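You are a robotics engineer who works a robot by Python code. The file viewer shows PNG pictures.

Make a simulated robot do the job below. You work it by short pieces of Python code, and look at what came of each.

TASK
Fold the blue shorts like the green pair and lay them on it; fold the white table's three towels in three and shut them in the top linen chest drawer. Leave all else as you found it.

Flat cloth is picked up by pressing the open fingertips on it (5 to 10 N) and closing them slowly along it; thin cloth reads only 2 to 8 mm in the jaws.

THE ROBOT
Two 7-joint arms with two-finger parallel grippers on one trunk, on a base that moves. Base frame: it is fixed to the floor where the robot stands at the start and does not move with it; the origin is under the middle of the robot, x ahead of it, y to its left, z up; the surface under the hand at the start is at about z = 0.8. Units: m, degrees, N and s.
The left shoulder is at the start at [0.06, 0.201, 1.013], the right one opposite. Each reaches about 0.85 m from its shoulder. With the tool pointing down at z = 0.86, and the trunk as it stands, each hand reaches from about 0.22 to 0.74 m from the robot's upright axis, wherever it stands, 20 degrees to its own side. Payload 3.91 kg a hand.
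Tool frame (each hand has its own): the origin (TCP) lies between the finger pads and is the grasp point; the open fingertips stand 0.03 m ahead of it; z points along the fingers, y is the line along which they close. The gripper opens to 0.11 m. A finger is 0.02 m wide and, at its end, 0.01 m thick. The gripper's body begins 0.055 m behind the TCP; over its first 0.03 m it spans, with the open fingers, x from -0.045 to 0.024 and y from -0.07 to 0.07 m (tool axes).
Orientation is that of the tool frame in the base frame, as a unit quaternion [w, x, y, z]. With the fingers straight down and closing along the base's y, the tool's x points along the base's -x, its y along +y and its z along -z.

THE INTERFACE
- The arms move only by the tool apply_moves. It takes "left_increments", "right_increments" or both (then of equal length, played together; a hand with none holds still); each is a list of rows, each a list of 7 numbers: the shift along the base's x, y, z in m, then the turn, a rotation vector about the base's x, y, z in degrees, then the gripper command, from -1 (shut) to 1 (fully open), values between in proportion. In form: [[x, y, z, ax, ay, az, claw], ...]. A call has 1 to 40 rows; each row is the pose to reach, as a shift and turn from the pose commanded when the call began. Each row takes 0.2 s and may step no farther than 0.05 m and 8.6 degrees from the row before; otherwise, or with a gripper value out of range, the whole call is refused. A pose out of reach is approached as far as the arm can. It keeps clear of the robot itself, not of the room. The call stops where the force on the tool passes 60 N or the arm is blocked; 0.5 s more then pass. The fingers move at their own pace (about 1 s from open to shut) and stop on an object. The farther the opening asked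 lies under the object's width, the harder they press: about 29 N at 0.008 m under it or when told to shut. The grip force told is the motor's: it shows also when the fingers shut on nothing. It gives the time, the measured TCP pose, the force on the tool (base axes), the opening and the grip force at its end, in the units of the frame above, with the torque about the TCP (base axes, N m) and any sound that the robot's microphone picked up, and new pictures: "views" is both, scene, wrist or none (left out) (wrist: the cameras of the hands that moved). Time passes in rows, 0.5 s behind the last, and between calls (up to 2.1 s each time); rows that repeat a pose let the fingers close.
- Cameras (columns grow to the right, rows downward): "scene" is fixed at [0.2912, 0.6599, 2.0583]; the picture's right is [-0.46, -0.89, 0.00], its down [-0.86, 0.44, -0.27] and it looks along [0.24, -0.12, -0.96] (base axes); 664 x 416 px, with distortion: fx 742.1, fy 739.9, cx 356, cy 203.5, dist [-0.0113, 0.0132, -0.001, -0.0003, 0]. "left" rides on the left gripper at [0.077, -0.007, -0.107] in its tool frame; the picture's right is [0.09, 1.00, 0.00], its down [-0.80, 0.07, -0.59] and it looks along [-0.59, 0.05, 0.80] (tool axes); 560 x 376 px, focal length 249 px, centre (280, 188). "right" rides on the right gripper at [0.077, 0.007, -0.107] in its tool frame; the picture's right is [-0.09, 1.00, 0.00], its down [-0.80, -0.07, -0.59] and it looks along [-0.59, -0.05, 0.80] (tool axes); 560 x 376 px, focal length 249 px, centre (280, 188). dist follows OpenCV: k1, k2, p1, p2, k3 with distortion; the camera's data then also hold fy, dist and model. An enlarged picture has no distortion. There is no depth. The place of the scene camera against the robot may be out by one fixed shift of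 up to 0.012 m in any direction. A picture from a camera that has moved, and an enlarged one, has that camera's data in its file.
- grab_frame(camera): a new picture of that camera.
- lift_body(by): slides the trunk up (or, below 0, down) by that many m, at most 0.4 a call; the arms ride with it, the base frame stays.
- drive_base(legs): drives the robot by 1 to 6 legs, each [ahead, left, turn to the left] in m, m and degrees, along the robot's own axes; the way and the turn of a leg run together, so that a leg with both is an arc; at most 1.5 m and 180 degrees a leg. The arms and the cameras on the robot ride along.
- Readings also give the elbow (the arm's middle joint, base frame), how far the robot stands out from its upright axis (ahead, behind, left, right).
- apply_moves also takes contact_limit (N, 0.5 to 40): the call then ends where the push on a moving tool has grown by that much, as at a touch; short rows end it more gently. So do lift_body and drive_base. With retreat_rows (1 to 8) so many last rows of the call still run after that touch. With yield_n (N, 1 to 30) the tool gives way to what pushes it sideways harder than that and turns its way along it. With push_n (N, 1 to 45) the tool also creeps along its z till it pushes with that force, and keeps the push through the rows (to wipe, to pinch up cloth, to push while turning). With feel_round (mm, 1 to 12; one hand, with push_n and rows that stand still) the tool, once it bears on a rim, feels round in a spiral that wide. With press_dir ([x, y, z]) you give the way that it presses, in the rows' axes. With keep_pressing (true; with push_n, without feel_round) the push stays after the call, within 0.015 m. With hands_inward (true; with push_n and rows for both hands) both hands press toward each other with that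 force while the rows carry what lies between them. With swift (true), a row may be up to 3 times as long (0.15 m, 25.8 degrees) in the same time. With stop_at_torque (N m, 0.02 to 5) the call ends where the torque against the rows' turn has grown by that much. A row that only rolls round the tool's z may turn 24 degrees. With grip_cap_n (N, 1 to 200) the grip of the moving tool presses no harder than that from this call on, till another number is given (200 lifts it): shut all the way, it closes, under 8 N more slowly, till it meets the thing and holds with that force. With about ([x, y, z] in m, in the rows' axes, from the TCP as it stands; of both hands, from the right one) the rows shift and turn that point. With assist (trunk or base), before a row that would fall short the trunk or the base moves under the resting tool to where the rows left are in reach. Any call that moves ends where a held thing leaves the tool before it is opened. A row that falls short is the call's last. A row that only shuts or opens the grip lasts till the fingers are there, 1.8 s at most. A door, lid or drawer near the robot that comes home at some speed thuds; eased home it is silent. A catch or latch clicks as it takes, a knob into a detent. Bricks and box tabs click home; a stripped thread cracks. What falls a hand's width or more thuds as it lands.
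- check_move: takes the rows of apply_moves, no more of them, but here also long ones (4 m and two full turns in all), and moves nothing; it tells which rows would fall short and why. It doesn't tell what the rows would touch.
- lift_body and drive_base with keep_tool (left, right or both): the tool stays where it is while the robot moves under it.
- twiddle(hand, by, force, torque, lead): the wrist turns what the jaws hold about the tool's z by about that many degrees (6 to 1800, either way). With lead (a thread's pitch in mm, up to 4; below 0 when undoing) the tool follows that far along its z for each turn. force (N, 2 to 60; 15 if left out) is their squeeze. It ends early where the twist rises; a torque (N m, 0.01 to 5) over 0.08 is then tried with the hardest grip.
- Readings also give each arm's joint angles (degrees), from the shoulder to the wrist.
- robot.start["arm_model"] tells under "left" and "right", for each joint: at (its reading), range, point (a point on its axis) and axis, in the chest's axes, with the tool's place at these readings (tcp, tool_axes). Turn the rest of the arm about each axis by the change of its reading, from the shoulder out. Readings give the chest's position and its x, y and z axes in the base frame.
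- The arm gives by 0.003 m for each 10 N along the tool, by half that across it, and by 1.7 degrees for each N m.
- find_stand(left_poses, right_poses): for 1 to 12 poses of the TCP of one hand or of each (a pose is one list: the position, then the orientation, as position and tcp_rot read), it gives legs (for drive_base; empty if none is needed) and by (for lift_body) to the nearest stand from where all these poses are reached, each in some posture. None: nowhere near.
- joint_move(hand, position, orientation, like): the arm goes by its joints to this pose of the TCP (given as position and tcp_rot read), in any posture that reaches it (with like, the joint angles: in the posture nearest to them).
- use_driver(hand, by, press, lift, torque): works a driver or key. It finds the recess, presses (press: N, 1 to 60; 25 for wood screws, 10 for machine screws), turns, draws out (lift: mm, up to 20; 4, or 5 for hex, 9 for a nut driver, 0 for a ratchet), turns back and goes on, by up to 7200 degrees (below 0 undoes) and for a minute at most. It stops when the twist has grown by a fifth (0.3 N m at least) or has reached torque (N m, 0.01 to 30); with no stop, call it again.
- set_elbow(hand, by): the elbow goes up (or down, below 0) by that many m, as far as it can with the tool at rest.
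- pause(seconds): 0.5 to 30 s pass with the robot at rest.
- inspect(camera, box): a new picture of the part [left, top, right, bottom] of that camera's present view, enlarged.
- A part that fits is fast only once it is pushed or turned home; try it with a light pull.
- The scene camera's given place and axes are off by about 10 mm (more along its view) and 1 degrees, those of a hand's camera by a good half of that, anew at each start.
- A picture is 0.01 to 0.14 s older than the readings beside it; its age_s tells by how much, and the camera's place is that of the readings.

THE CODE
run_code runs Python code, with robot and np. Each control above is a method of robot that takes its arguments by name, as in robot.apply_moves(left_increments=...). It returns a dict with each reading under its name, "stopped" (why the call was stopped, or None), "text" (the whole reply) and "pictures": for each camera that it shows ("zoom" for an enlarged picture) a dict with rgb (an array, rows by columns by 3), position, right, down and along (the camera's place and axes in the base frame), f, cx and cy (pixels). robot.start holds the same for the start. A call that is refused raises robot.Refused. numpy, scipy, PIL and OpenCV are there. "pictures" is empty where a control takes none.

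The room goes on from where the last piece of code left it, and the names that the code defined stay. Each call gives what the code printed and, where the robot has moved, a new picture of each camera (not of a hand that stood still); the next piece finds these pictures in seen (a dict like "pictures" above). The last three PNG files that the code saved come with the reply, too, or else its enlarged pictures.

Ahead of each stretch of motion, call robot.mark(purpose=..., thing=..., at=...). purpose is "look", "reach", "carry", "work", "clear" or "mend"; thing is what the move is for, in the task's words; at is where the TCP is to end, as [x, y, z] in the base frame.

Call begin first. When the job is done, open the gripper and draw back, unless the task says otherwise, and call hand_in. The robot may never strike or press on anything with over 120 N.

Request:
begin()

```text
The code runs in /workdir/runs/start0.
clock: 0.0
left_position: [0.3518, 0.4481, 0.9817]
left_tcp_rot: [-0.001, 0.0, 1.0, -0.001]
left_wrist_force: [0.0, 0.0, 0.0]
left_moment: [0.0, 0.0, 0.0]
left_width: 0.11
left_gripper_force: 0.0
left_joint angles: [28.3, 6.4, -2.4, 99.9, -18.8, 64.5, -23.9]
left_elbow: [0.093, 0.333, 1.322]
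right_position: [0.4455, 0.0038, 1.0097]
right_tcp_rot: [0.0, 0.0, 1.0, -0.001]
right_wrist_force: [0.0, 0.0, 0.0]
right_moment: [0.0, 0.0, 0.0]
right_width: 0.11
right_gripper_force: 0.0
right_joint angles: [-46.1, 36.2, -17.9, 85.0, -7.2, 70.7, 33.5]
right_elbow: [0.198, -0.16, 1.318]
trunk travel left (down, up): [-0.457, 0.133]
robot x, y, heading: [0.0003, 0.0005, -0.1]
stands out: [0.5, 0.29, 0.52, 0.3]
chest position: [0.0015, 0.0011, 1.0126]
chest axes: [[1.0, 0.0, -0.0015], [0.0, 1.0, -0.0011], [0.0015, 0.0011, 1.0]]
at 0 s; pictures: scene, right, left
```

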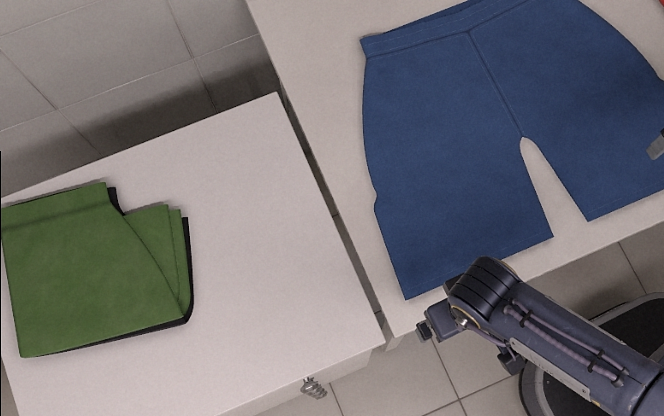

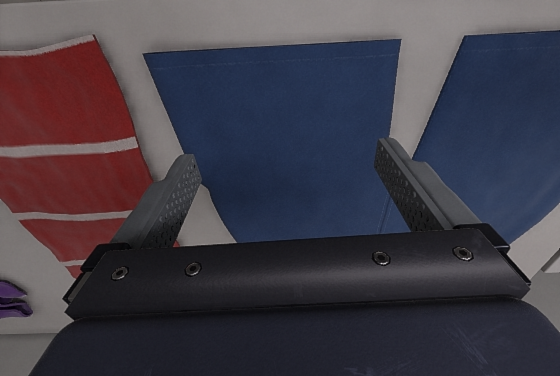

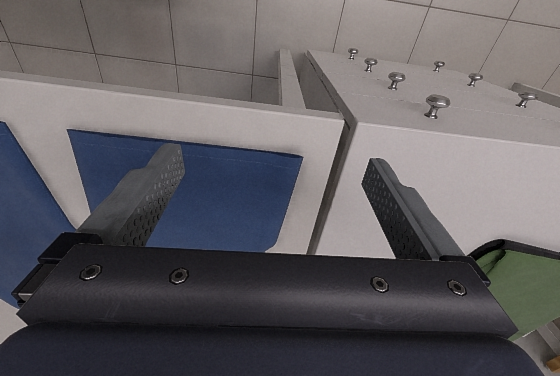

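```python
import numpy as np, json
from PIL import Image
s=robot.start
for k,v in s.items():
    if k=='pictures':
        for c,p in v.items():
            print(c,{kk:(vv if kk!='rgb' else vv.shape) for kk,vv in p.items()})
    else: print(k,v)
for c in ['scene','left','right']:
    im=Image.fromarray(s['pictures'][c]['rgb']); im=im.resize((im.width*2,im.height*2),Image.LANCZOS); im.save(f'{c}0.png')
```

```text
stopped None
text clock: 0.0
left_position: [0.3518, 0.4481, 0.9817]
left_tcp_rot: [-0.001, 0.0, 1.0, -0.001]
left_wrist_force: [0.0, 0.0, 0.0]
left_moment: [0.0, 0.0, 0.0]
left_width: 0.11
left_gripper_force: 0.0
left_joint angles: [28.3, 6.4, -2.4, 99.9, -18.8, 64.5, -23.9]
left_elbow: [0.093, 0.333, 1.322]
right_position: [0.4455, 0.0038, 1.0097]
right_tcp_rot: [0.0, 0.0, 1.0, -0.001]
right_wrist_force: [0.0, 0.0, 0.0]
right_moment: [0.0, 0.0, 0.0]
right_width: 0.11
right_gripper_force: 0.0
right_joint angles: [-46.1, 36.2, -17.9, 85.0, -7.2, 70.7, 33.5]
right_elbow: [0.198, -0.16, 1.318]
trunk travel left (down, up): [-0.457, 0.133]
robot x, y, heading: [0.0003, 0.0005, -0.1]
stands out: [0.5, 0.29, 0.52, 0.3]
chest position: [0.0015, 0.0011, 1.0126]
chest axes: [[1.0, 0.0, -0.0015], [0.0, 1.0, -0.0011], [0.0015, 0.0011, 1.0]]
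clock 0.0
left_position [0.3518, 0.4481, 0.9817]
left_tcp_rot [-0.001, 0.0, 1.0, -0.001]
left_wrist_force [0.0, 0.0, 0.0]
left_moment [0.0, 0.0, 0.0]
left_width 0.11
left_gripper_force 0.0
left_joint angles [28.3, 6.4, -2.4, 99.9, -18.8, 64.5, -23.9]
left_elbow [0.093, 0.333, 1.322]
right_position [0.4455, 0.0038, 1.0097]
right_tcp_rot [0.0, 0.0, 1.0, -0.001]
right_wrist_force [0.0, 0.0, 0.0]
right_moment [0.0, 0.0, 0.0]
right_width 0.11
right_gripper_force 0.0
right_joint angles [-46.1, 36.2, -17.9, 85.0, -7.2, 70.7, 33.5]
right_elbow [0.198, -0.16, 1.318]
trunk travel left (down, up) [-0.457, 0.133]
robot x, y, heading [0.0003, 0.0005, -0.1]
stands out [0.5, 0.29, 0.52, 0.3]
chest position [0.0015, 0.0011, 1.0126]
chest axes [[1.0, 0.0, -0.0015], [0.0, 1.0, -0.0011], [0.0015, 0.0011, 1.0]]
scene {'position': array([0.2912, 0.6599, 2.0583]), 'right': array([-0.4559, -0.89  ,  0.    ]), 'down': array([-0.8576,  0.4393, -0.2674]), 'along': array([ 0.238 , -0.1219, -0.9636]), 'f': 742.1, 'cx': 356.0, 'cy': 203.5, 'fy': 739.9, 'dist': array([-0.0113,  0.0132, -0.001 , -0.0003,  0.    ]), 'model': 'radial', 'age_s': 0.047, 'rgb': (416, 664, 3)}
right {'position': array([0.3692, 0.0111, 1.1169]), 'right': array([ 0.0884,  0.996 , -0.0032]), 'down': array([ 0.8011, -0.0691,  0.5946]), 'along': array([ 0.592 , -0.0551, -0.8041]), 'f': 249.0, 'cx': 280.0, 'cy': 188.0, 'age_s': 0.025, 'rgb': (376, 560, 3)}
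left {'position': array([0.2748, 0.4419, 1.09  ]), 'right': array([-0.0876,  0.9961, -0.0032]), 'down': array([0.8022, 0.0724, 0.5926]), 'along': array([ 0.5906,  0.0494, -0.8054]), 'f': 249.0, 'cx': 280.0, 'cy': 188.0, 'age_s': 0.036, 'rgb': (376, 560, 3)}
arm_model {'left': {'at': [28.28, 6.35, -2.39, 99.89, -18.78, 64.52, -23.85], 'range': [[-129.0, 129.0], [-84.0, 118.0], [-147.0, 147.0], [2.0, 152.0], [-164.0, 164.0], [-115.0, 115.0], [-172.0, 172.0]], 'point': [[0.0587, 0.1453, -0.1507], [0.0585, 0.2003, 0.0005], [0.0682, 0.2398, 0.0934], [0.091, 0.3318, 0.3102], [0.1734, 0.3683, 0.2673], [0.3487, 0.4459, 0.1763], [0.3487, 0.4459, 0.1063]], 'axis': [[-0.0014, 0.3419, 0.9397], [-0.4733, 0.8276, -0.3018], [-0.0961, -0.3891, -0.9162], [-0.5094, 0.81, -0.2906], [-0.826, -0.3654, 0.4293], [-0.4045, 0.9145, 0.0002], [-0.0009, -0.0006, 1.0]], 'slides': [False, False, False, False, False, False, False], 'tcp': [0.3488, 0.446, -0.0287], 'tool_axes': [[-1.0, -0.0002, -0.0009], [-0.0002, 1.0, 0.0007], [0.0009, 0.0006, -1.0]]}, 'right': {'at': [-46.1, 36.16, -17.88, 84.97, -7.19, 70.7, 33.54], 'range': [[-129.0, 129.0], [-84.0, 118.0], [-147.0, 147.0], [2.0, 152.0], [-164.0, 164.0], [-115.0, 115.0], [-172.0, 172.0]], 'point': [[0.0587, -0.1471, -0.151], [0.0585, -0.2025, 0.0001], [0.0998, -0.1901, 0.0919], [0.1963, -0.1614, 0.306], [0.2749, -0.1093, 0.2732], [0.442, 0.0014, 0.2036], [0.4422, 0.0015, 0.1336]], 'axis': [[0.0014, 0.3439, -0.939], [-0.721, 0.6511, 0.2374], [0.4078, 0.1216, 0.905], [-0.5141, 0.8496, 0.1175], [0.7875, 0.5219, -0.328], [-0.5527, 0.8334, -0.0007], [0.0026, 0.0008, -1.0]], 'slides': [False, False, False, False, False, False, False], 'tcp': [0.4425, 0.0016, -0.0014], 'tool_axes': [[-1.0, -0.0002, -0.0026], [-0.0002, 1.0, 0.0008], [0.0026, 0.0008, -1.0]]}}
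at 0 s; pictures: scene0.png, left0.png, right0.png
```

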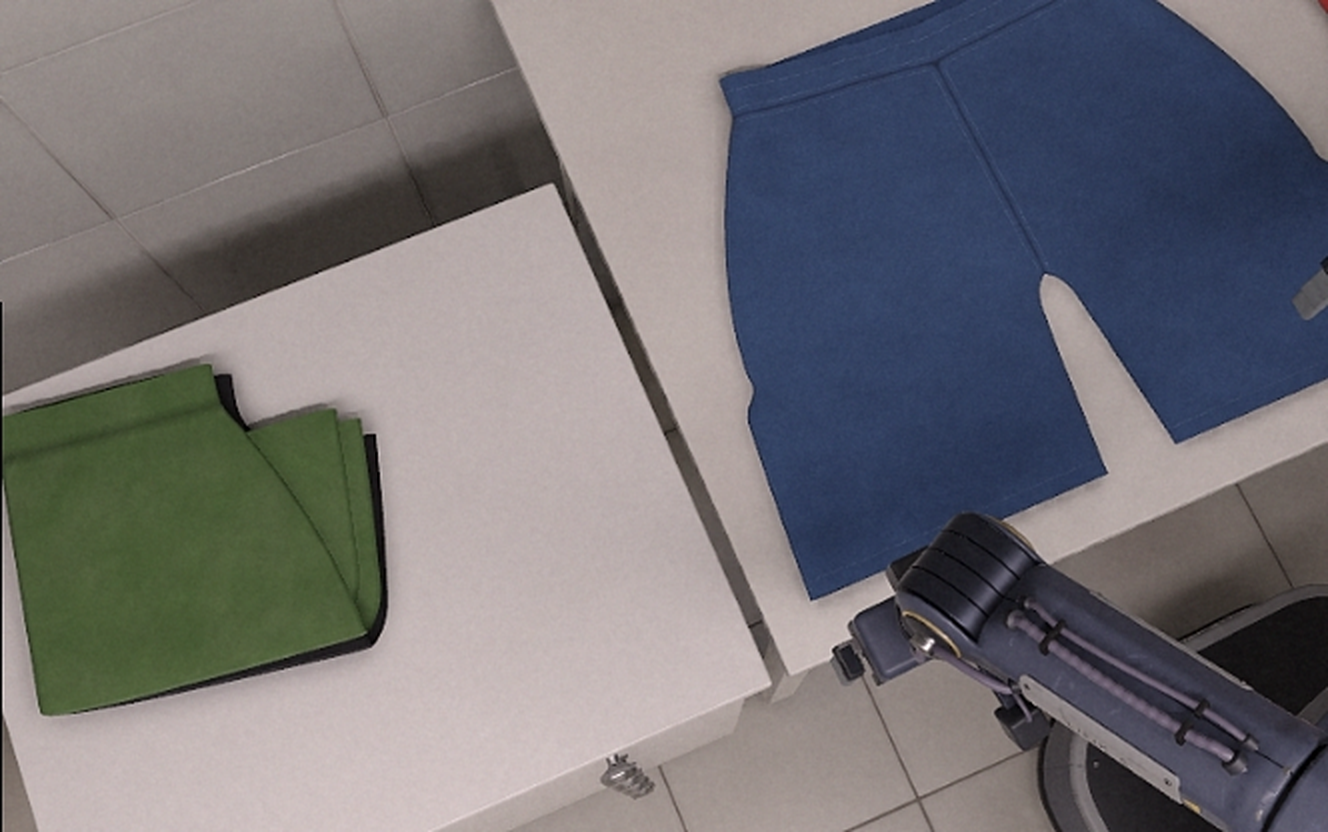

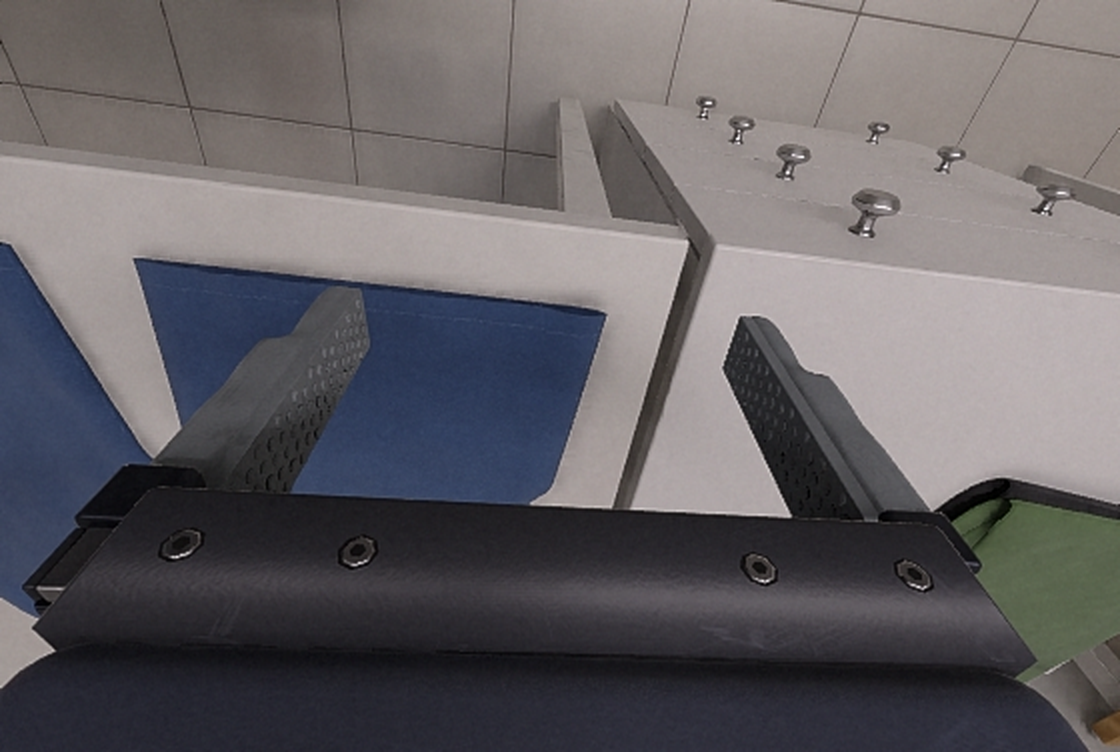

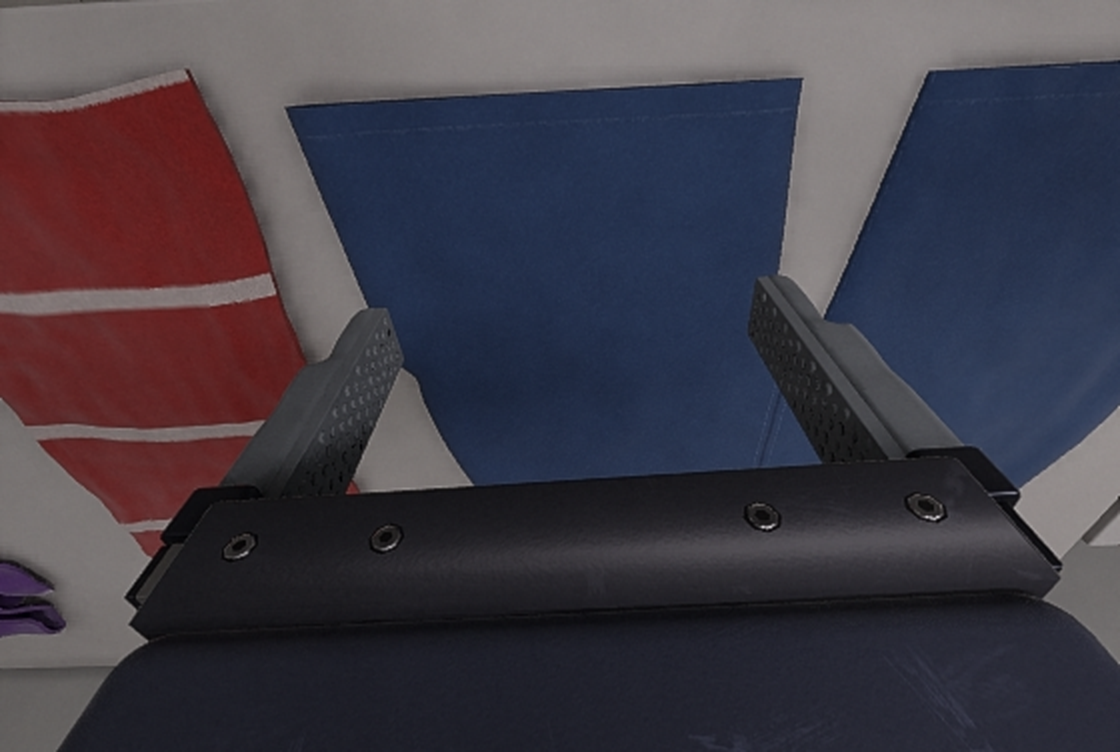

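```python
import cv2
from scipy.spatial.transform import Rotation as Rot
def ray(p,u,v):
    f=p['f'];fy=p.get('fy',f)
    if 'dist' in p and p['dist'] is not None:
        K=np.array([[f,0,p['cx']],[0,fy,p['cy']],[0,0,1.]])
        x,y=cv2.undistortPoints(np.array([[[u,v]]],float),K,np.array(p['dist'],float))[0,0]
    else: x,y=(u-p['cx'])/f,(v-p['cy'])/fy
    d=x*np.array(p['right'])+y*np.array(p['down'])+np.array(p['along'])
    return d/np.linalg.norm(d)
def hit(p,u,v,z=0.8):
    d=ray(p,u,v);o=np.array(p['position']);return o+d*(z-o[2])/d[2]
def proj(p,P):
    P=np.asarray(P,float);d=P-np.array(p['position'])
    X=d@np.array(p['right']);Y=d@np.array(p['down']);Z=d@np.array(p['along'])
    Zs=np.where(Z>1e-3,Z,np.nan)
    x=X/Zs;y=Y/Zs
    if 'dist' in p and p['dist'] is not None:
        k1,k2,p1,p2,k3=p['dist'];r2=x*x+y*y;k=1+k1*r2+k2*r2*r2+k3*r2**3
        x,y=x*k+2*p1*x*y+p2*(r2+2*x*x),y*k+p1*(r2+2*y*y)+2*p2*x*y
    return np.stack([p['cx']+p['f']*x,p['cy']+p.get('fy',p['f'])*y],-1)
def tri(*obs):
    A=np.zeros((3,3));b=np.zeros(3)
    for p,u,v in obs:
        d=ray(p,u,v);M=np.eye(3)-np.outer(d,d);A+=M;b+=M@np.array(p['position'])
    X=np.linalg.solve(A,b)
    return X,[np.round(proj(p,X)-[u,v],1) for p,u,v in obs]
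def ortho(p,xr,yr,z=0.8,res=0.001,grid=0.1,name=None,gain=1.0):
    xs=np.arange(xr[1],xr[0],-res);ys=np.arange(yr[1],yr[0],-res)
    X,Y=np.meshgrid(xs,ys,indexing='ij');P=np.stack([X,Y,np.full_like(X,z)],-1)
    uv=np.nan_to_num(proj(p,P),nan=-99).astype(np.float32)
    im=cv2.remap(np.ascontiguousarray(p['rgb']),uv[...,0],uv[...,1],cv2.INTER_CUBIC)
    im=np.clip(im.astype(float)*gain,0,255).astype(np.uint8)
    if grid:
        ov=im.copy()
        for x in np.arange(np.ceil(xr[0]/grid)*grid,xr[1],grid):
            r=int(round((xr[1]-x)/res));cv2.line(ov,(0,r),(im.shape[1],r),(255,255,0),1);cv2.putText(im,f'{x:.2f}',(2,r-2),0,0.4,(255,255,0),1);cv2.putText(ov,f'{x:.2f}',(2,r-2),0,0.4,(255,255,0),1)
        for y in np.arange(np.ceil(yr[0]/grid)*grid,yr[1],grid):
            c=int(round((yr[1]-y)/res));cv2.line(ov,(c,0),(c,im.shape[0]),(255,255,0),1);cv2.putText(im,f'{y:.2f}',(c+2,12),0,0.4,(255,255,0),1);cv2.putText(ov,f'{y:.2f}',(c+2,12),0,0.4,(255,255,0),1)
        im=cv2.addWeighted(im,0.65,ov,0.35,0)
    if name: Image.fromarray(im).save(name)
    return im
def save(p,name,k=2,gain=1.0):
    a=np.clip(p['rgb'].astype(float)*gain,0,255).astype(np.uint8)
    im=Image.fromarray(a); im.resize((int(im.width*k),int(im.height*k)),Image.LANCZOS).save(name)
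P0=robot.start['pictures']
z=robot.inspect(camera='scene',box=[0,160,220,380])
zg=z['pictures']['zoom'];print({k:(v if k!='rgb' else v.shape) for k,v in zg.items()})
save(zg,'green.png',1.5,1.3)
ortho(P0['scene'],(0.1,1.1),(-0.2,1.3),res=0.00125,name='o_scene.png')
ortho(P0['right'],(0.2,1.2),(-0.9,0.6),res=0.00125,name='o_right.png',gain=1.5)
print(tri((P0['scene'],405.5,300),(P0['left'],303,157)))
print(tri((P0['scene'],553.5,236.5),(P0['left'],67,129.5),(P0['right'],465,35.5)))
print(tri((P0['scene'],588,221.5),(P0['left'],4,122),(P0['right'],401,39.5)))
print(tri((P0['scene'],385,342),(P0['left'],357,122)))
print(tri((P0['scene'],394.5,336),(P0['left'],344,120)))
```

```text
{'position': array([0.2912, 0.6599, 2.0583]), 'right': array([-0.4559, -0.89  ,  0.    ]), 'down': array([-0.8576,  0.4393, -0.2674]), 'along': array([ 0.238 , -0.1219, -0.9636]), 'f': 1391.9, 'cx': 668.5, 'cy': 81.7, 'age_s': 0.047, 'rgb': (415, 664, 3)}
(array([0.41723475, 0.49412417, 0.81593646]), [array([ 4.1, -6.8]), array([ 9.7, -4.9])])
(array([0.40601531, 0.2108399 , 0.80910912]), [array([  2.7, -11. ]), array([ 7.9, -7.9]), array([10.9, -8.8])])
(array([0.4022566 , 0.14379404, 0.81138366]), [array([  2.7, -11.5]), array([ 7.5, -7.8]), array([ 10.4, -10.2])])
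(array([0.3769501 , 0.55827176, 0.77913189]), [array([ 1.1, -7.7]), array([ 8. , -7.8])])
(array([0.37682138, 0.53985597, 0.78083617]), [array([ 1.2, -6.7]), array([ 7.1, -6.7])])
at 0 s; pictures: green.png, o_scene.png, o_right.png
```

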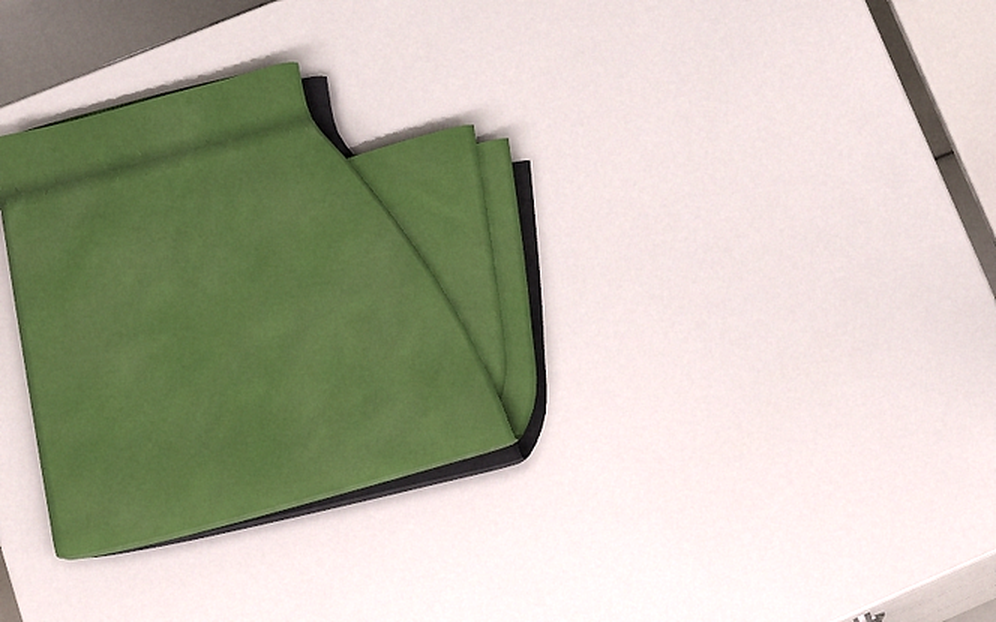

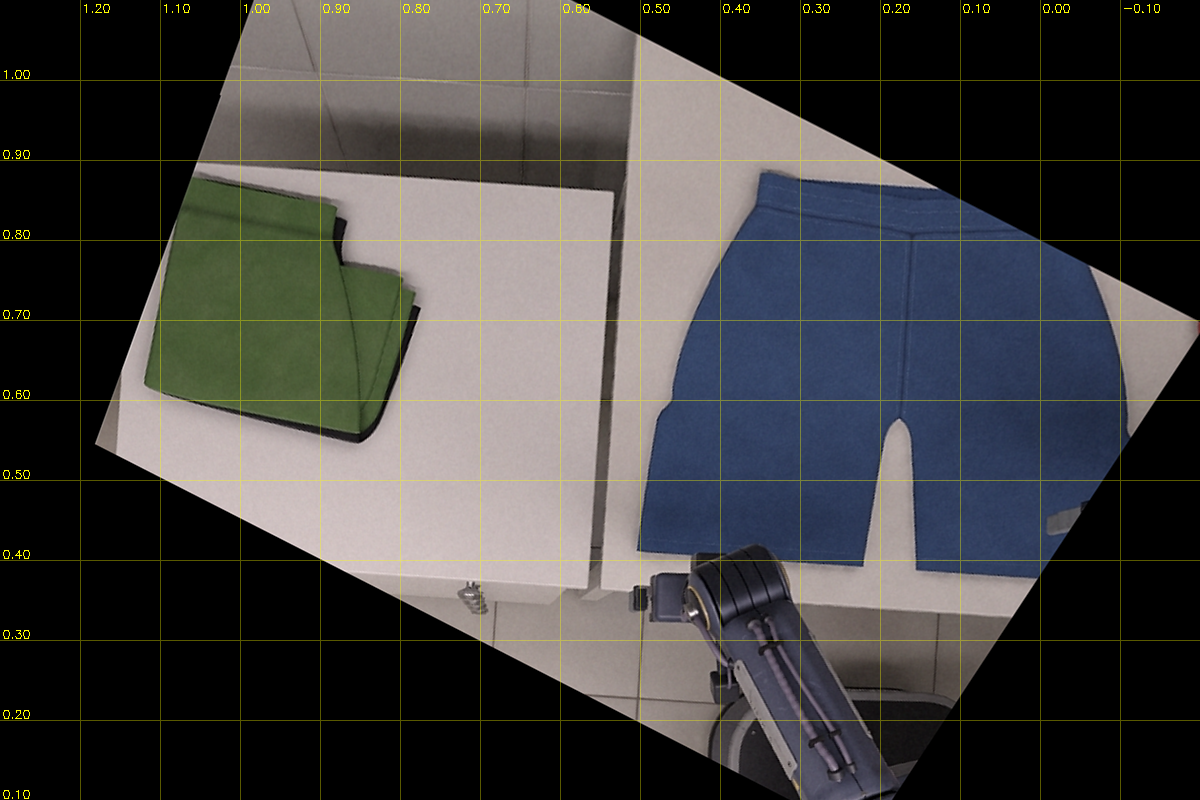

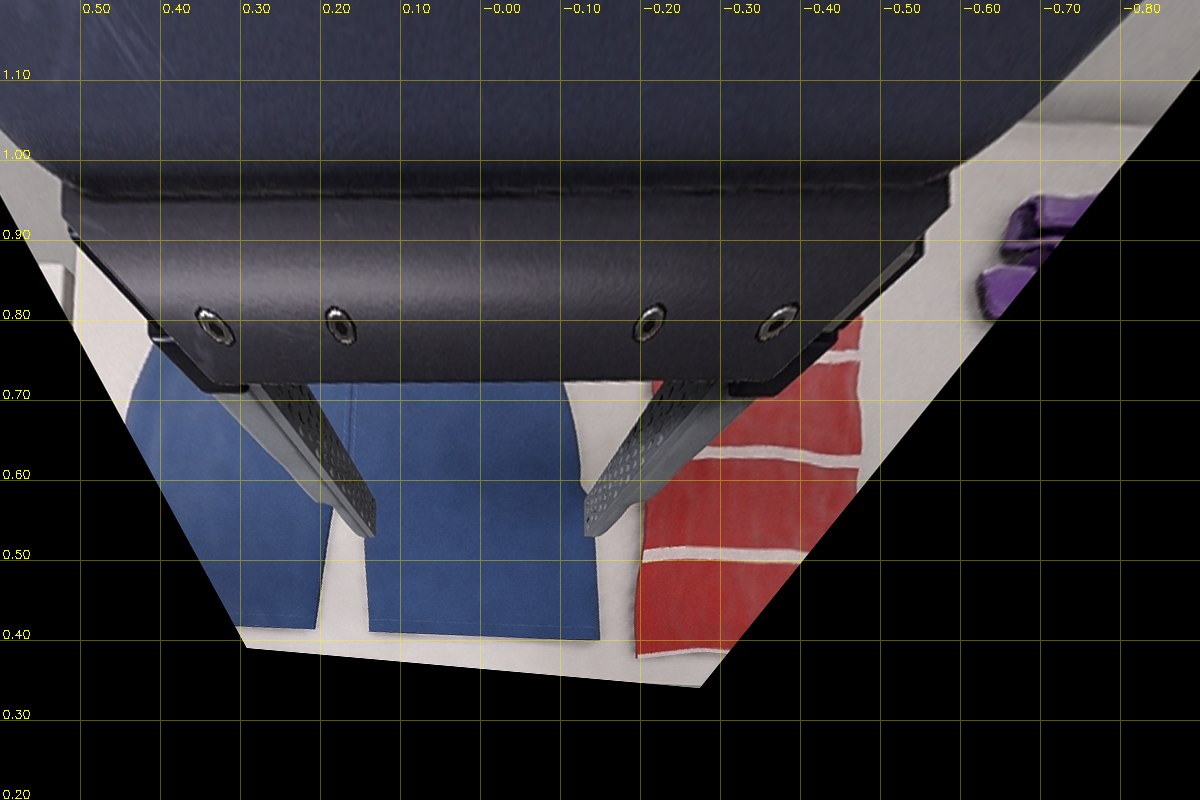

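```python
z1=robot.inspect(camera='scene',box=[90,170,210,250])['pictures']['zoom'];save(z1,'z1.png',1.6,1.5)
z2=robot.inspect(camera='scene',box=[90,265,210,345])['pictures']['zoom'];save(z2,'z2.png',1.6,1.5)
z3=robot.inspect(camera='left',box=[200,120,330,210])['pictures']['zoom'];save(z3,'z3.png',1.6,1.5)
```

```text
at 0 s; pictures: z1.png, z2.png, z3.png
```

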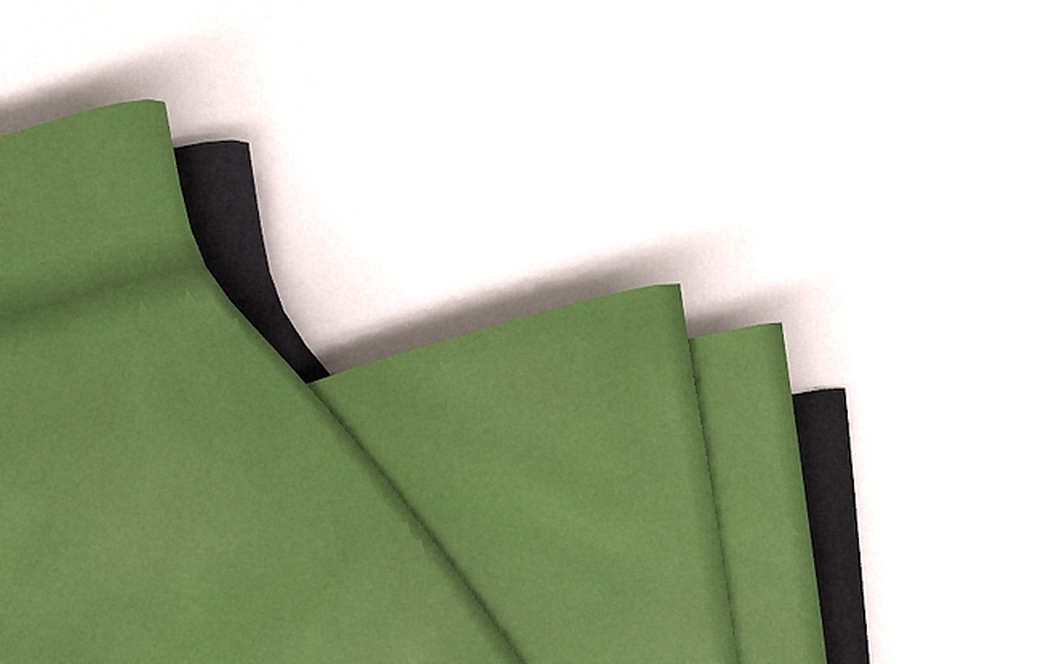

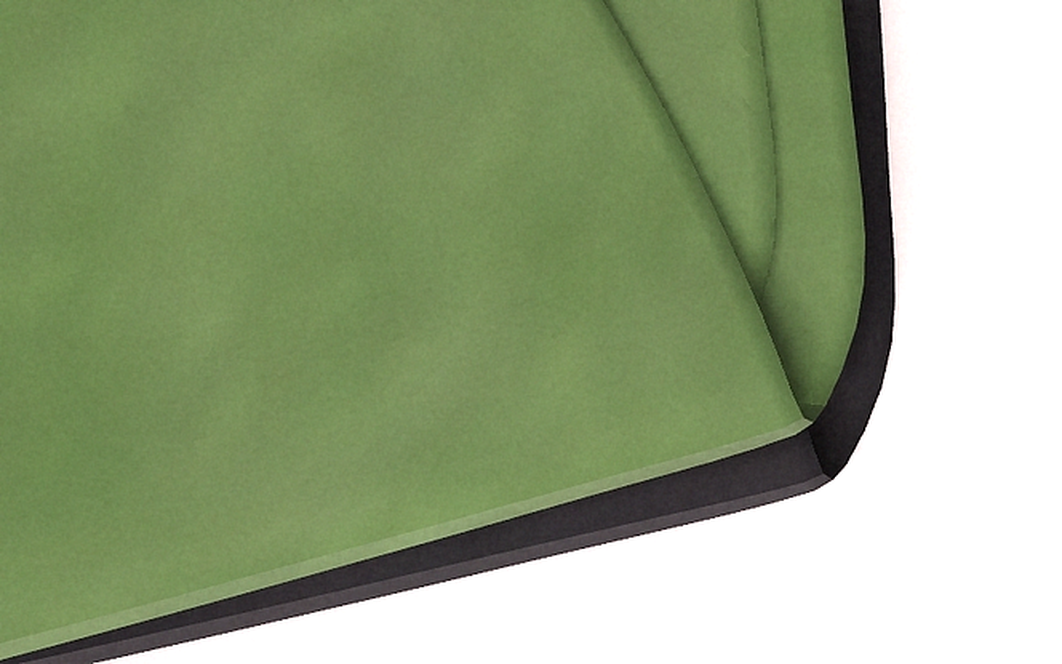

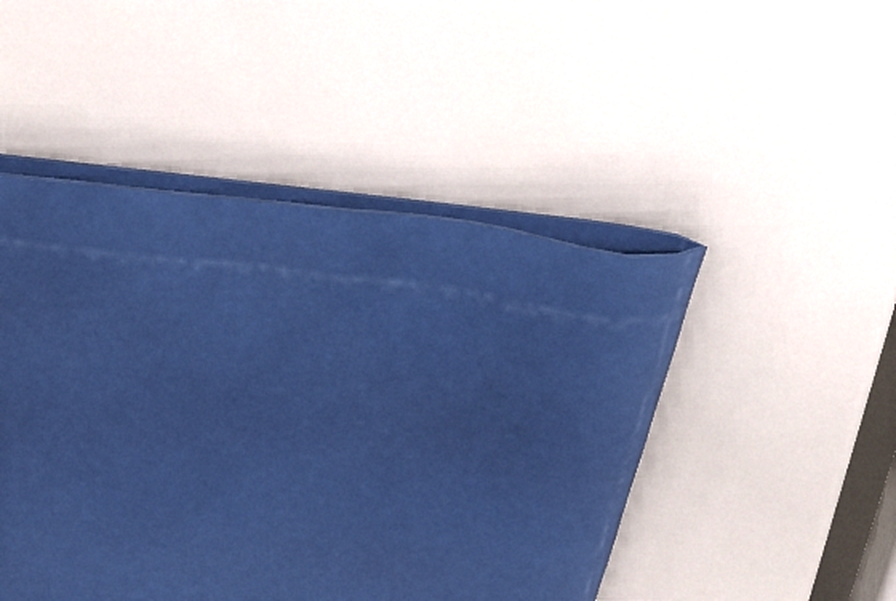

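```python
z4=robot.inspect(camera='scene',box=[345,0,505,100])['pictures']['zoom'];save(z4,'z4.png',1.6,1.6)
z5=robot.inspect(camera='left',box=[440,220,560,376])['pictures']['zoom'];save(z5,'z5.png',1.6,1.5)
z6=robot.inspect(camera='scene',box=[0,160,160,370])['pictures']['zoom'];save(z6,'z6.png',2,1.5)
print(z5['rgb'].shape,z6['rgb'].shape)
```

```text
(376, 560, 3) (415, 664, 3)
at 0 s; pictures: z4.png, z5.png, z6.png
```

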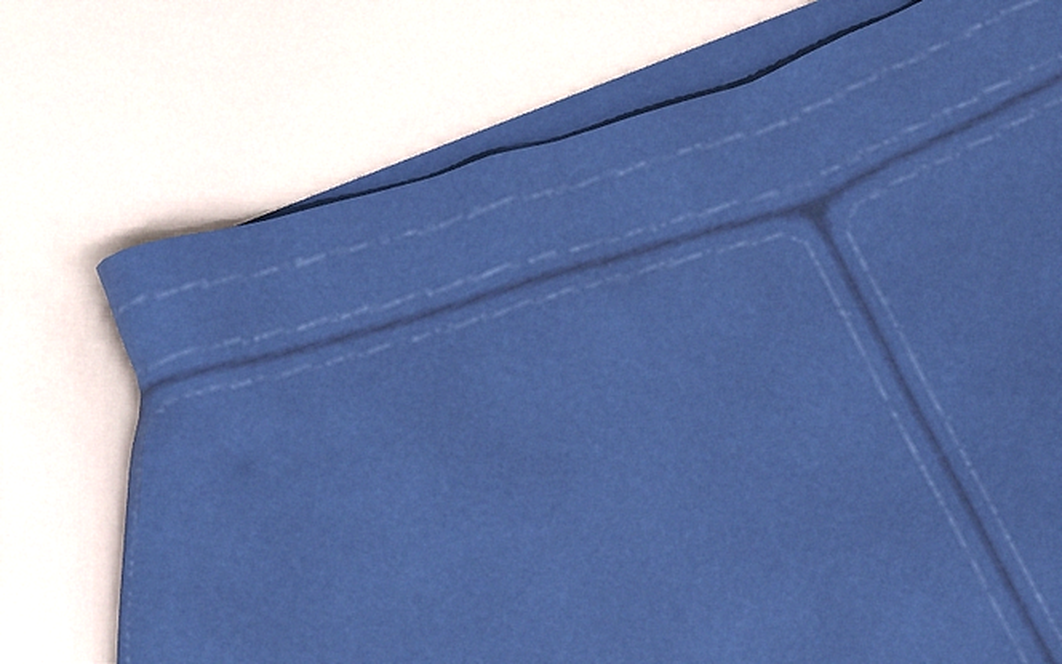

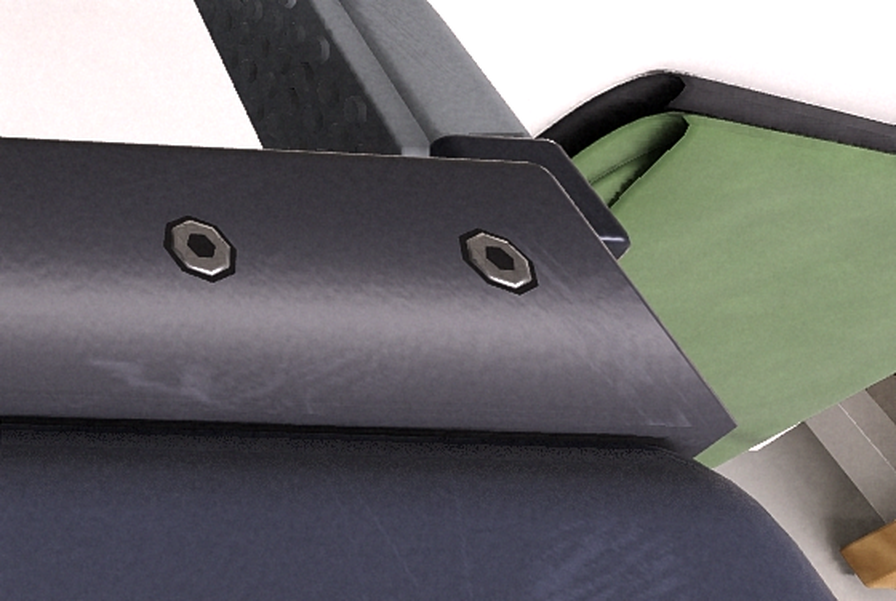

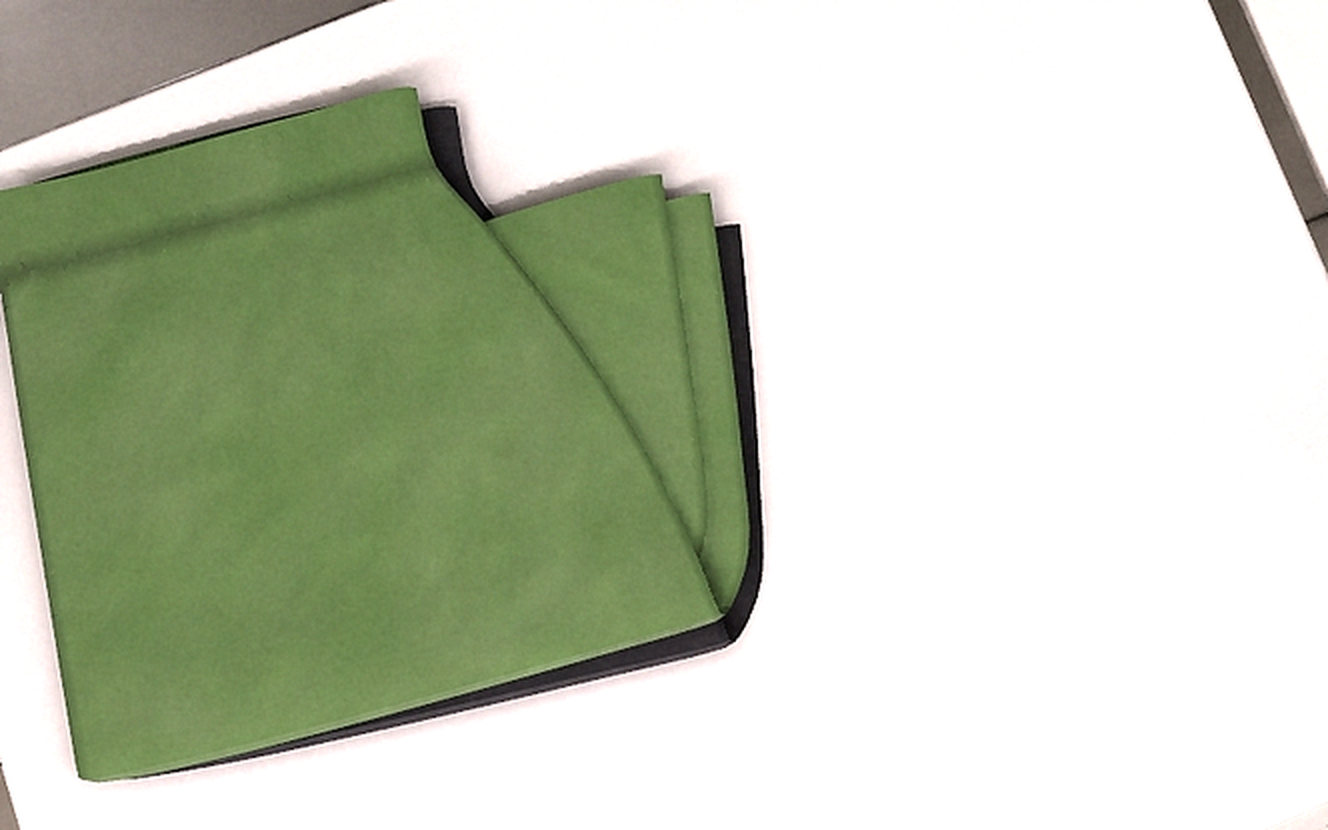

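```python
def Rq(q): return Rot.from_quat([q[1],q[2],q[3],q[0]])
def qR(R):
    q=R.as_quat(); return [float(q[3]),float(q[0]),float(q[1]),float(q[2])]
st=robot.start
ims=[]
for h in ['left','right']:
    R=Rq(st[h+'_tcp_rot']);p=np.array(st[h+'_position'])
    for box in ([150,125,210,185],[345,125,405,195]):
        z=robot.inspect(camera=h,box=box)['pictures']['zoom']
        im=np.clip(z['rgb'].astype(float)*1.8,0,255).astype(np.uint8).copy()
        for sy in (-1,1):
            for sx in (-1,1):
                for zz in (0.03,0.0):
                    uv=proj(z,p+R.apply([sx*0.01,sy*0.055,zz]))
                    if np.all(np.abs(uv)<2000): cv2.circle(im,tuple(int(round(a)) for a in uv),4,(255,0,0) if zz else (0,255,0),1)
        ims.append(im)
Image.fromarray(np.vstack([np.hstack(ims[:2]),np.hstack(ims[2:])])).save('f.png')
print([m for m in dir(robot) if not m.startswith('_')])
r=robot.find_stand(right_poses=[[0.86,0.33,0.83,0,0,1,0]],left_poses=[[0.44,0.47,0.83,0,0,1,0]]);print(r['text'])
r=robot.find_stand(right_poses=[[0.85,0.0,0.83,0,0,1,0]],left_poses=[[0.42,-0.12,0.83,0,0,1,0]]);print(r['text'])
r=robot.find_stand(left_poses=[[0.86,0.33,0.83,0,0,1,0]],right_poses=[[0.44,0.47,0.83,0,0,1,0]]);print(r['text'])
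```

```text
['Refused', 'start']
legs: [[0.3, 0.15, 0.0], [0.0, 0.0, 30.0]]
by: 0.1
legs: [[0.225, 0.075, 0.0], [0.0, 0.0, 60.0]]
by: -0.1
legs: [[0.3, 0.15, 0.0]]
by: 0.1
at 0 s; pictures: scene, f.png
```

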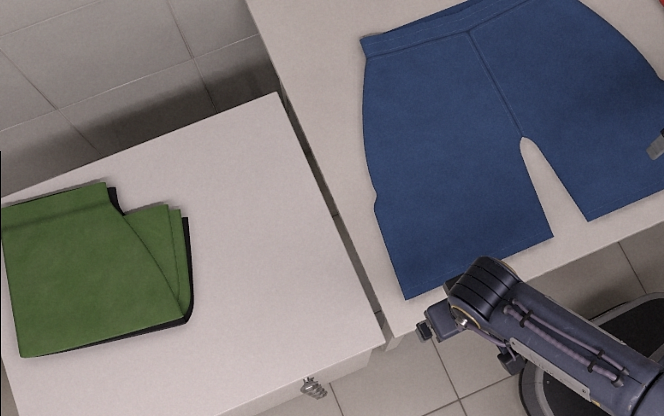

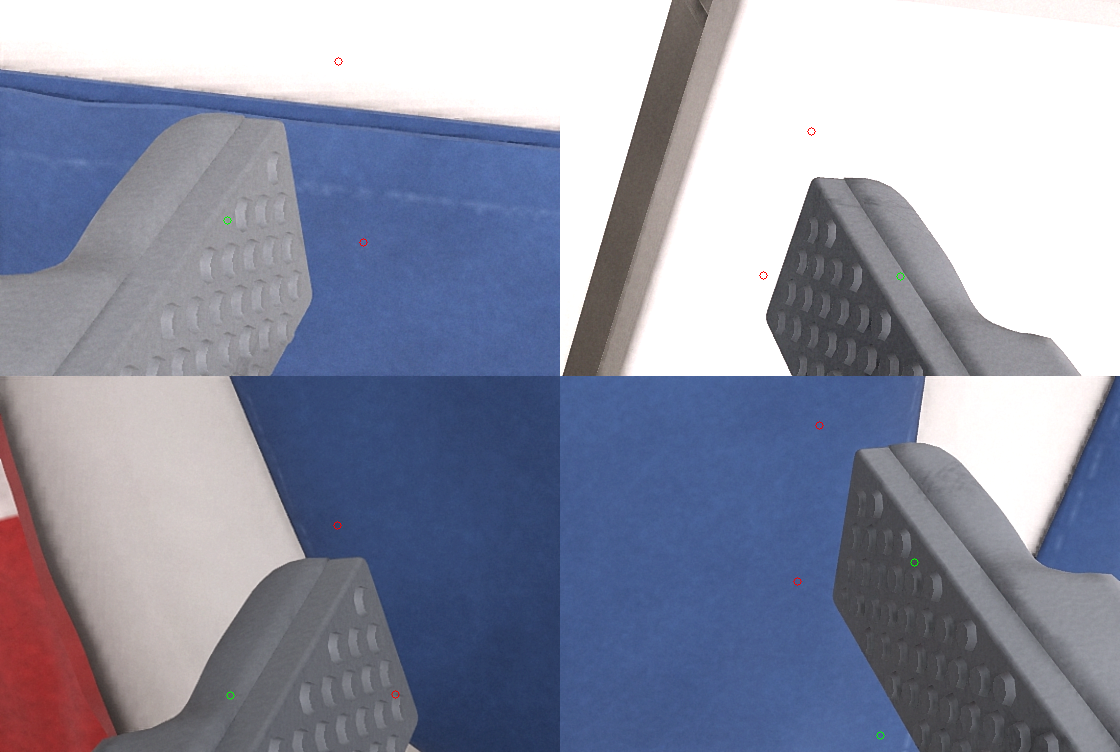

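```python
from scipy.optimize import least_squares
AM=robot.start['arm_model']
def fk(h,q):
    m=AM[h];R=np.eye(3);t=np.zeros(3);pts=[]
    for i in range(7):
        a=np.array(m['axis'][i]);a=a/np.linalg.norm(a);p=np.array(m['point'][i])
        pts.append(R@p+t)
        Ri=Rot.from_rotvec(a*np.radians(q[i]-m['at'][i])).as_matrix()
        t=R@(p-Ri@p)+t;R=R@Ri
    return R@np.array(m['tcp'])+t,R@np.array(m['tool_axes']).T,np.array(pts)
for h in AM:
    p,R,pts=fk(h,np.zeros(7));print(h,p.round(3),R.round(2),pts.round(3))
    print(np.linalg.norm(pts[3]-pts[1]),np.linalg.norm(pts[5]-pts[3]),np.linalg.norm(p-pts[5]))
# accurate corner picks
def zoomat(cam,u,v,r=20):
    return robot.inspect(camera=cam,box=[int(u-r),int(v-r*0.66),int(u+r),int(v+r*0.66)])['pictures']['zoom']
def mosaic(pics,name,cols=3,k=0.7,gain=1.5):
    t=[]
    for p in pics:
        a=np.clip(p['rgb'].astype(float)*gain,0,255).astype(np.uint8)
        t.append(cv2.resize(a,(560,376)))
    while len(t)%cols:t.append(np.zeros_like(t[0]))
    im=np.vstack([np.hstack(t[i:i+cols]) for i in range(0,len(t),cols)])
    Image.fromarray(cv2.resize(im,None,fx=k,fy=k,interpolation=cv2.INTER_AREA)).save(name)
def bluemask(p):
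    a=p['rgb'].astype(float);return ((a[...,2]-a[...,0])/(a.sum(-1)+10)>0.12)&(a[...,2]>40)
for c in ['scene','left','right']:
    m=bluemask(P0[c]).astype(np.uint8)
    cs,_=cv2.findContours(m,cv2.RETR_EXTERNAL,cv2.CHAIN_APPROX_NONE)
    for cc in cs:
        if cv2.contourArea(cc)>1500:
            ap=cv2.approxPolyDP(cc,2.0,True)[:,0]
            print(c,[(tuple(int(x) for x in a),tuple(float(x) for x in hit(P0[c],*a,0.805)[:2].round(3))) for a in ap])
```

```text
left [0.057 0.493 0.804] [[ 1.    0.   -0.  ]
 [-0.    0.94  0.34]
 [ 0.   -0.34  0.94]] [[ 0.059  0.145 -0.151]
 [ 0.058  0.2    0.001]
 [ 0.058  0.235  0.096]
 [ 0.058  0.316  0.318]
 [ 0.058  0.35   0.412]
 [ 0.058  0.423  0.611]
 [ 0.058  0.447  0.677]]
0.3380274989449175 0.31202133790708936 0.20500005269072485
right [ 0.057 -0.497  0.803] [[ 1.   -0.   -0.  ]
 [ 0.    0.94 -0.34]
 [ 0.    0.34  0.94]] [[ 0.059 -0.147 -0.151]
 [ 0.058 -0.203  0.   ]
 [ 0.058 -0.237  0.095]
 [ 0.058 -0.319  0.318]
 [ 0.058 -0.353  0.411]
 [ 0.058 -0.426  0.61 ]
 [ 0.057 -0.45   0.676]]
0.33801310480078534 0.3120225801425052 0.20500070268741563
scene [((577, 0), (0.767, -0.056)), ((468, 0), (0.862, 0.129)), ((380, 35), (0.872, 0.312)), ((361, 39), (0.881, 0.347)), ((367, 58), (0.841, 0.355)), ((363, 90), (0.787, 0.391)), ((363, 132), (0.714, 0.429)), ((368, 168), (0.649, 0.452)), ((377, 192), (0.603, 0.459)), ((374, 210), (0.576, 0.479)), ((405, 299), (0.413, 0.504)), ((462, 273), (0.408, 0.396)), ((480, 255), (0.421, 0.354)), ((502, 258), (0.4, 0.322)), ((552, 236), (0.394, 0.226)), ((519, 152), (0.553, 0.198)), ((518, 143), (0.569, 0.191)), ((522, 136), (0.577, 0.178)), ((537, 144), (0.552, 0.162)), ((587, 220), (0.39, 0.156)), ((663, 188), (0.379, 0.006)), ((663, 153), (0.434, -0.03)), ((655, 160), (0.429, -0.01)), ((651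, 160), (0.432, -0.004)), ((645, 151), (0.452, -0.004)), ((663, 128), (0.474, -0.057)), ((663, 81), (0.552, -0.108)), ((626, 39), (0.655, -0.094))]
left [((69, 130), (0.42, 0.196)), ((92, 210), (0.551, 0.178)), ((127, 171), (0.474, 0.25)), ((144, 166), (0.464, 0.275)), ((160, 145), (0.43, 0.303)), ((165, 142), (0.425, 0.31)), ((181, 145), (0.428, 0.329)), ((185, 174), (0.472, 0.328)), ((146, 245), (0.625, 0.241)), ((260, 251), (0.623, 0.437)), ((275, 241), (0.595, 0.461)), ((301, 157), (0.431, 0.482)), ((285, 153), (0.427, 0.461))]
left [((0, 122), (0.416, 0.118)), ((0, 296), (0.817, -0.102)), ((19, 306), (0.856, -0.083)), ((11, 294), (0.807, -0.074)), ((11, 289), (0.788, -0.064)), ((36, 265), (0.7, 0.026)), ((35, 260), (0.685, 0.031)), ((39, 253), (0.664, 0.048)), ((61, 231), (0.603, 0.111)), ((69, 232), (0.604, 0.123)), ((74, 228), (0.594, 0.135)), ((6, 125), (0.42, 0.123))]
right [((399, 40), (0.412, 0.135)), ((176, 51), (0.401, -0.108)), ((144, 55), (0.401, -0.145)), ((184, 152), (0.524, -0.139)), ((194, 154), (0.529, -0.126)), ((202, 177), (0.568, -0.126)), ((201, 182), (0.577, -0.13)), ((210, 189), (0.591, -0.12)), ((218, 212), (0.64, -0.118)), ((237, 241), (0.713, -0.1)), ((409, 232), (0.716, 0.211)), ((373, 166), (0.571, 0.129)), ((377, 140), (0.529, 0.128)), ((388, 134), (0.522, 0.142))]
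right [((559, 31), (0.418, 0.302)), ((465, 36), (0.414, 0.205)), ((412, 159), (0.564, 0.183)), ((426, 161), (0.569, 0.203)), ((482, 221), (0.699, 0.33)), ((490, 223), (0.705, 0.345)), ((508, 242), (0.759, 0.398)), ((538, 220), (0.705, 0.424)), ((559, 200), (0.661, 0.435))]
at 0 s; pictures: none, as the robot has not moved
```

```python
zb=robot.inspect(camera='scene',box=[490,280,664,416])['pictures']['zoom'];save(zb,'zb.png',1.6,1.8)
for zz in (0.1,0.2,0.3,0.4):
    print(zz,[hit(P0['scene'],u,v,zz)[:2].round(3).tolist() for u,v in [(519,385),(526,414),(590,320),(640,294),(662,293)]])
zl=robot.inspect(camera='left',box=[250,20,560,160])['pictures']['zoom'];save(zl,'zl.png',2,1.4)
zr=robot.inspect(camera='right',box=[0,200,180,376])['pictures']['zoom'];save(zr,'zr.png',2,1.8)
print('leg foot',hit(P0['left'],280,49,0),hit(P0['left'],289,49,0),'chest foot',hit(P0['left'],307,51,0))
for u,v in [(515,84),(560,97)]: print(hit(P0['left'],u,v,0))
```

```text
0.1 [[0.152, 0.261], [0.082, 0.281], [0.211, 0.01], [0.209, -0.145], [0.184, -0.198]]
0.2 [[0.159, 0.281], [0.092, 0.301], [0.215, 0.043], [0.213, -0.103], [0.189, -0.154]]
0.3 [[0.166, 0.302], [0.103, 0.32], [0.219, 0.077], [0.217, -0.062], [0.195, -0.11]]
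0.4 [[0.173, 0.322], [0.114, 0.339], [0.223, 0.11], [0.221, -0.021], [0.2, -0.067]]
leg foot [0.41177855 0.45051857 0.        ] [0.40872742 0.48505354 0.        ] chest foot [0.40937004 0.55513434 0.        ]
[0.4532473  1.43210414 0.        ]
[0.48621716 1.65676243 0.        ]
at 0 s; pictures: zb.png, zl.png, zr.png
```

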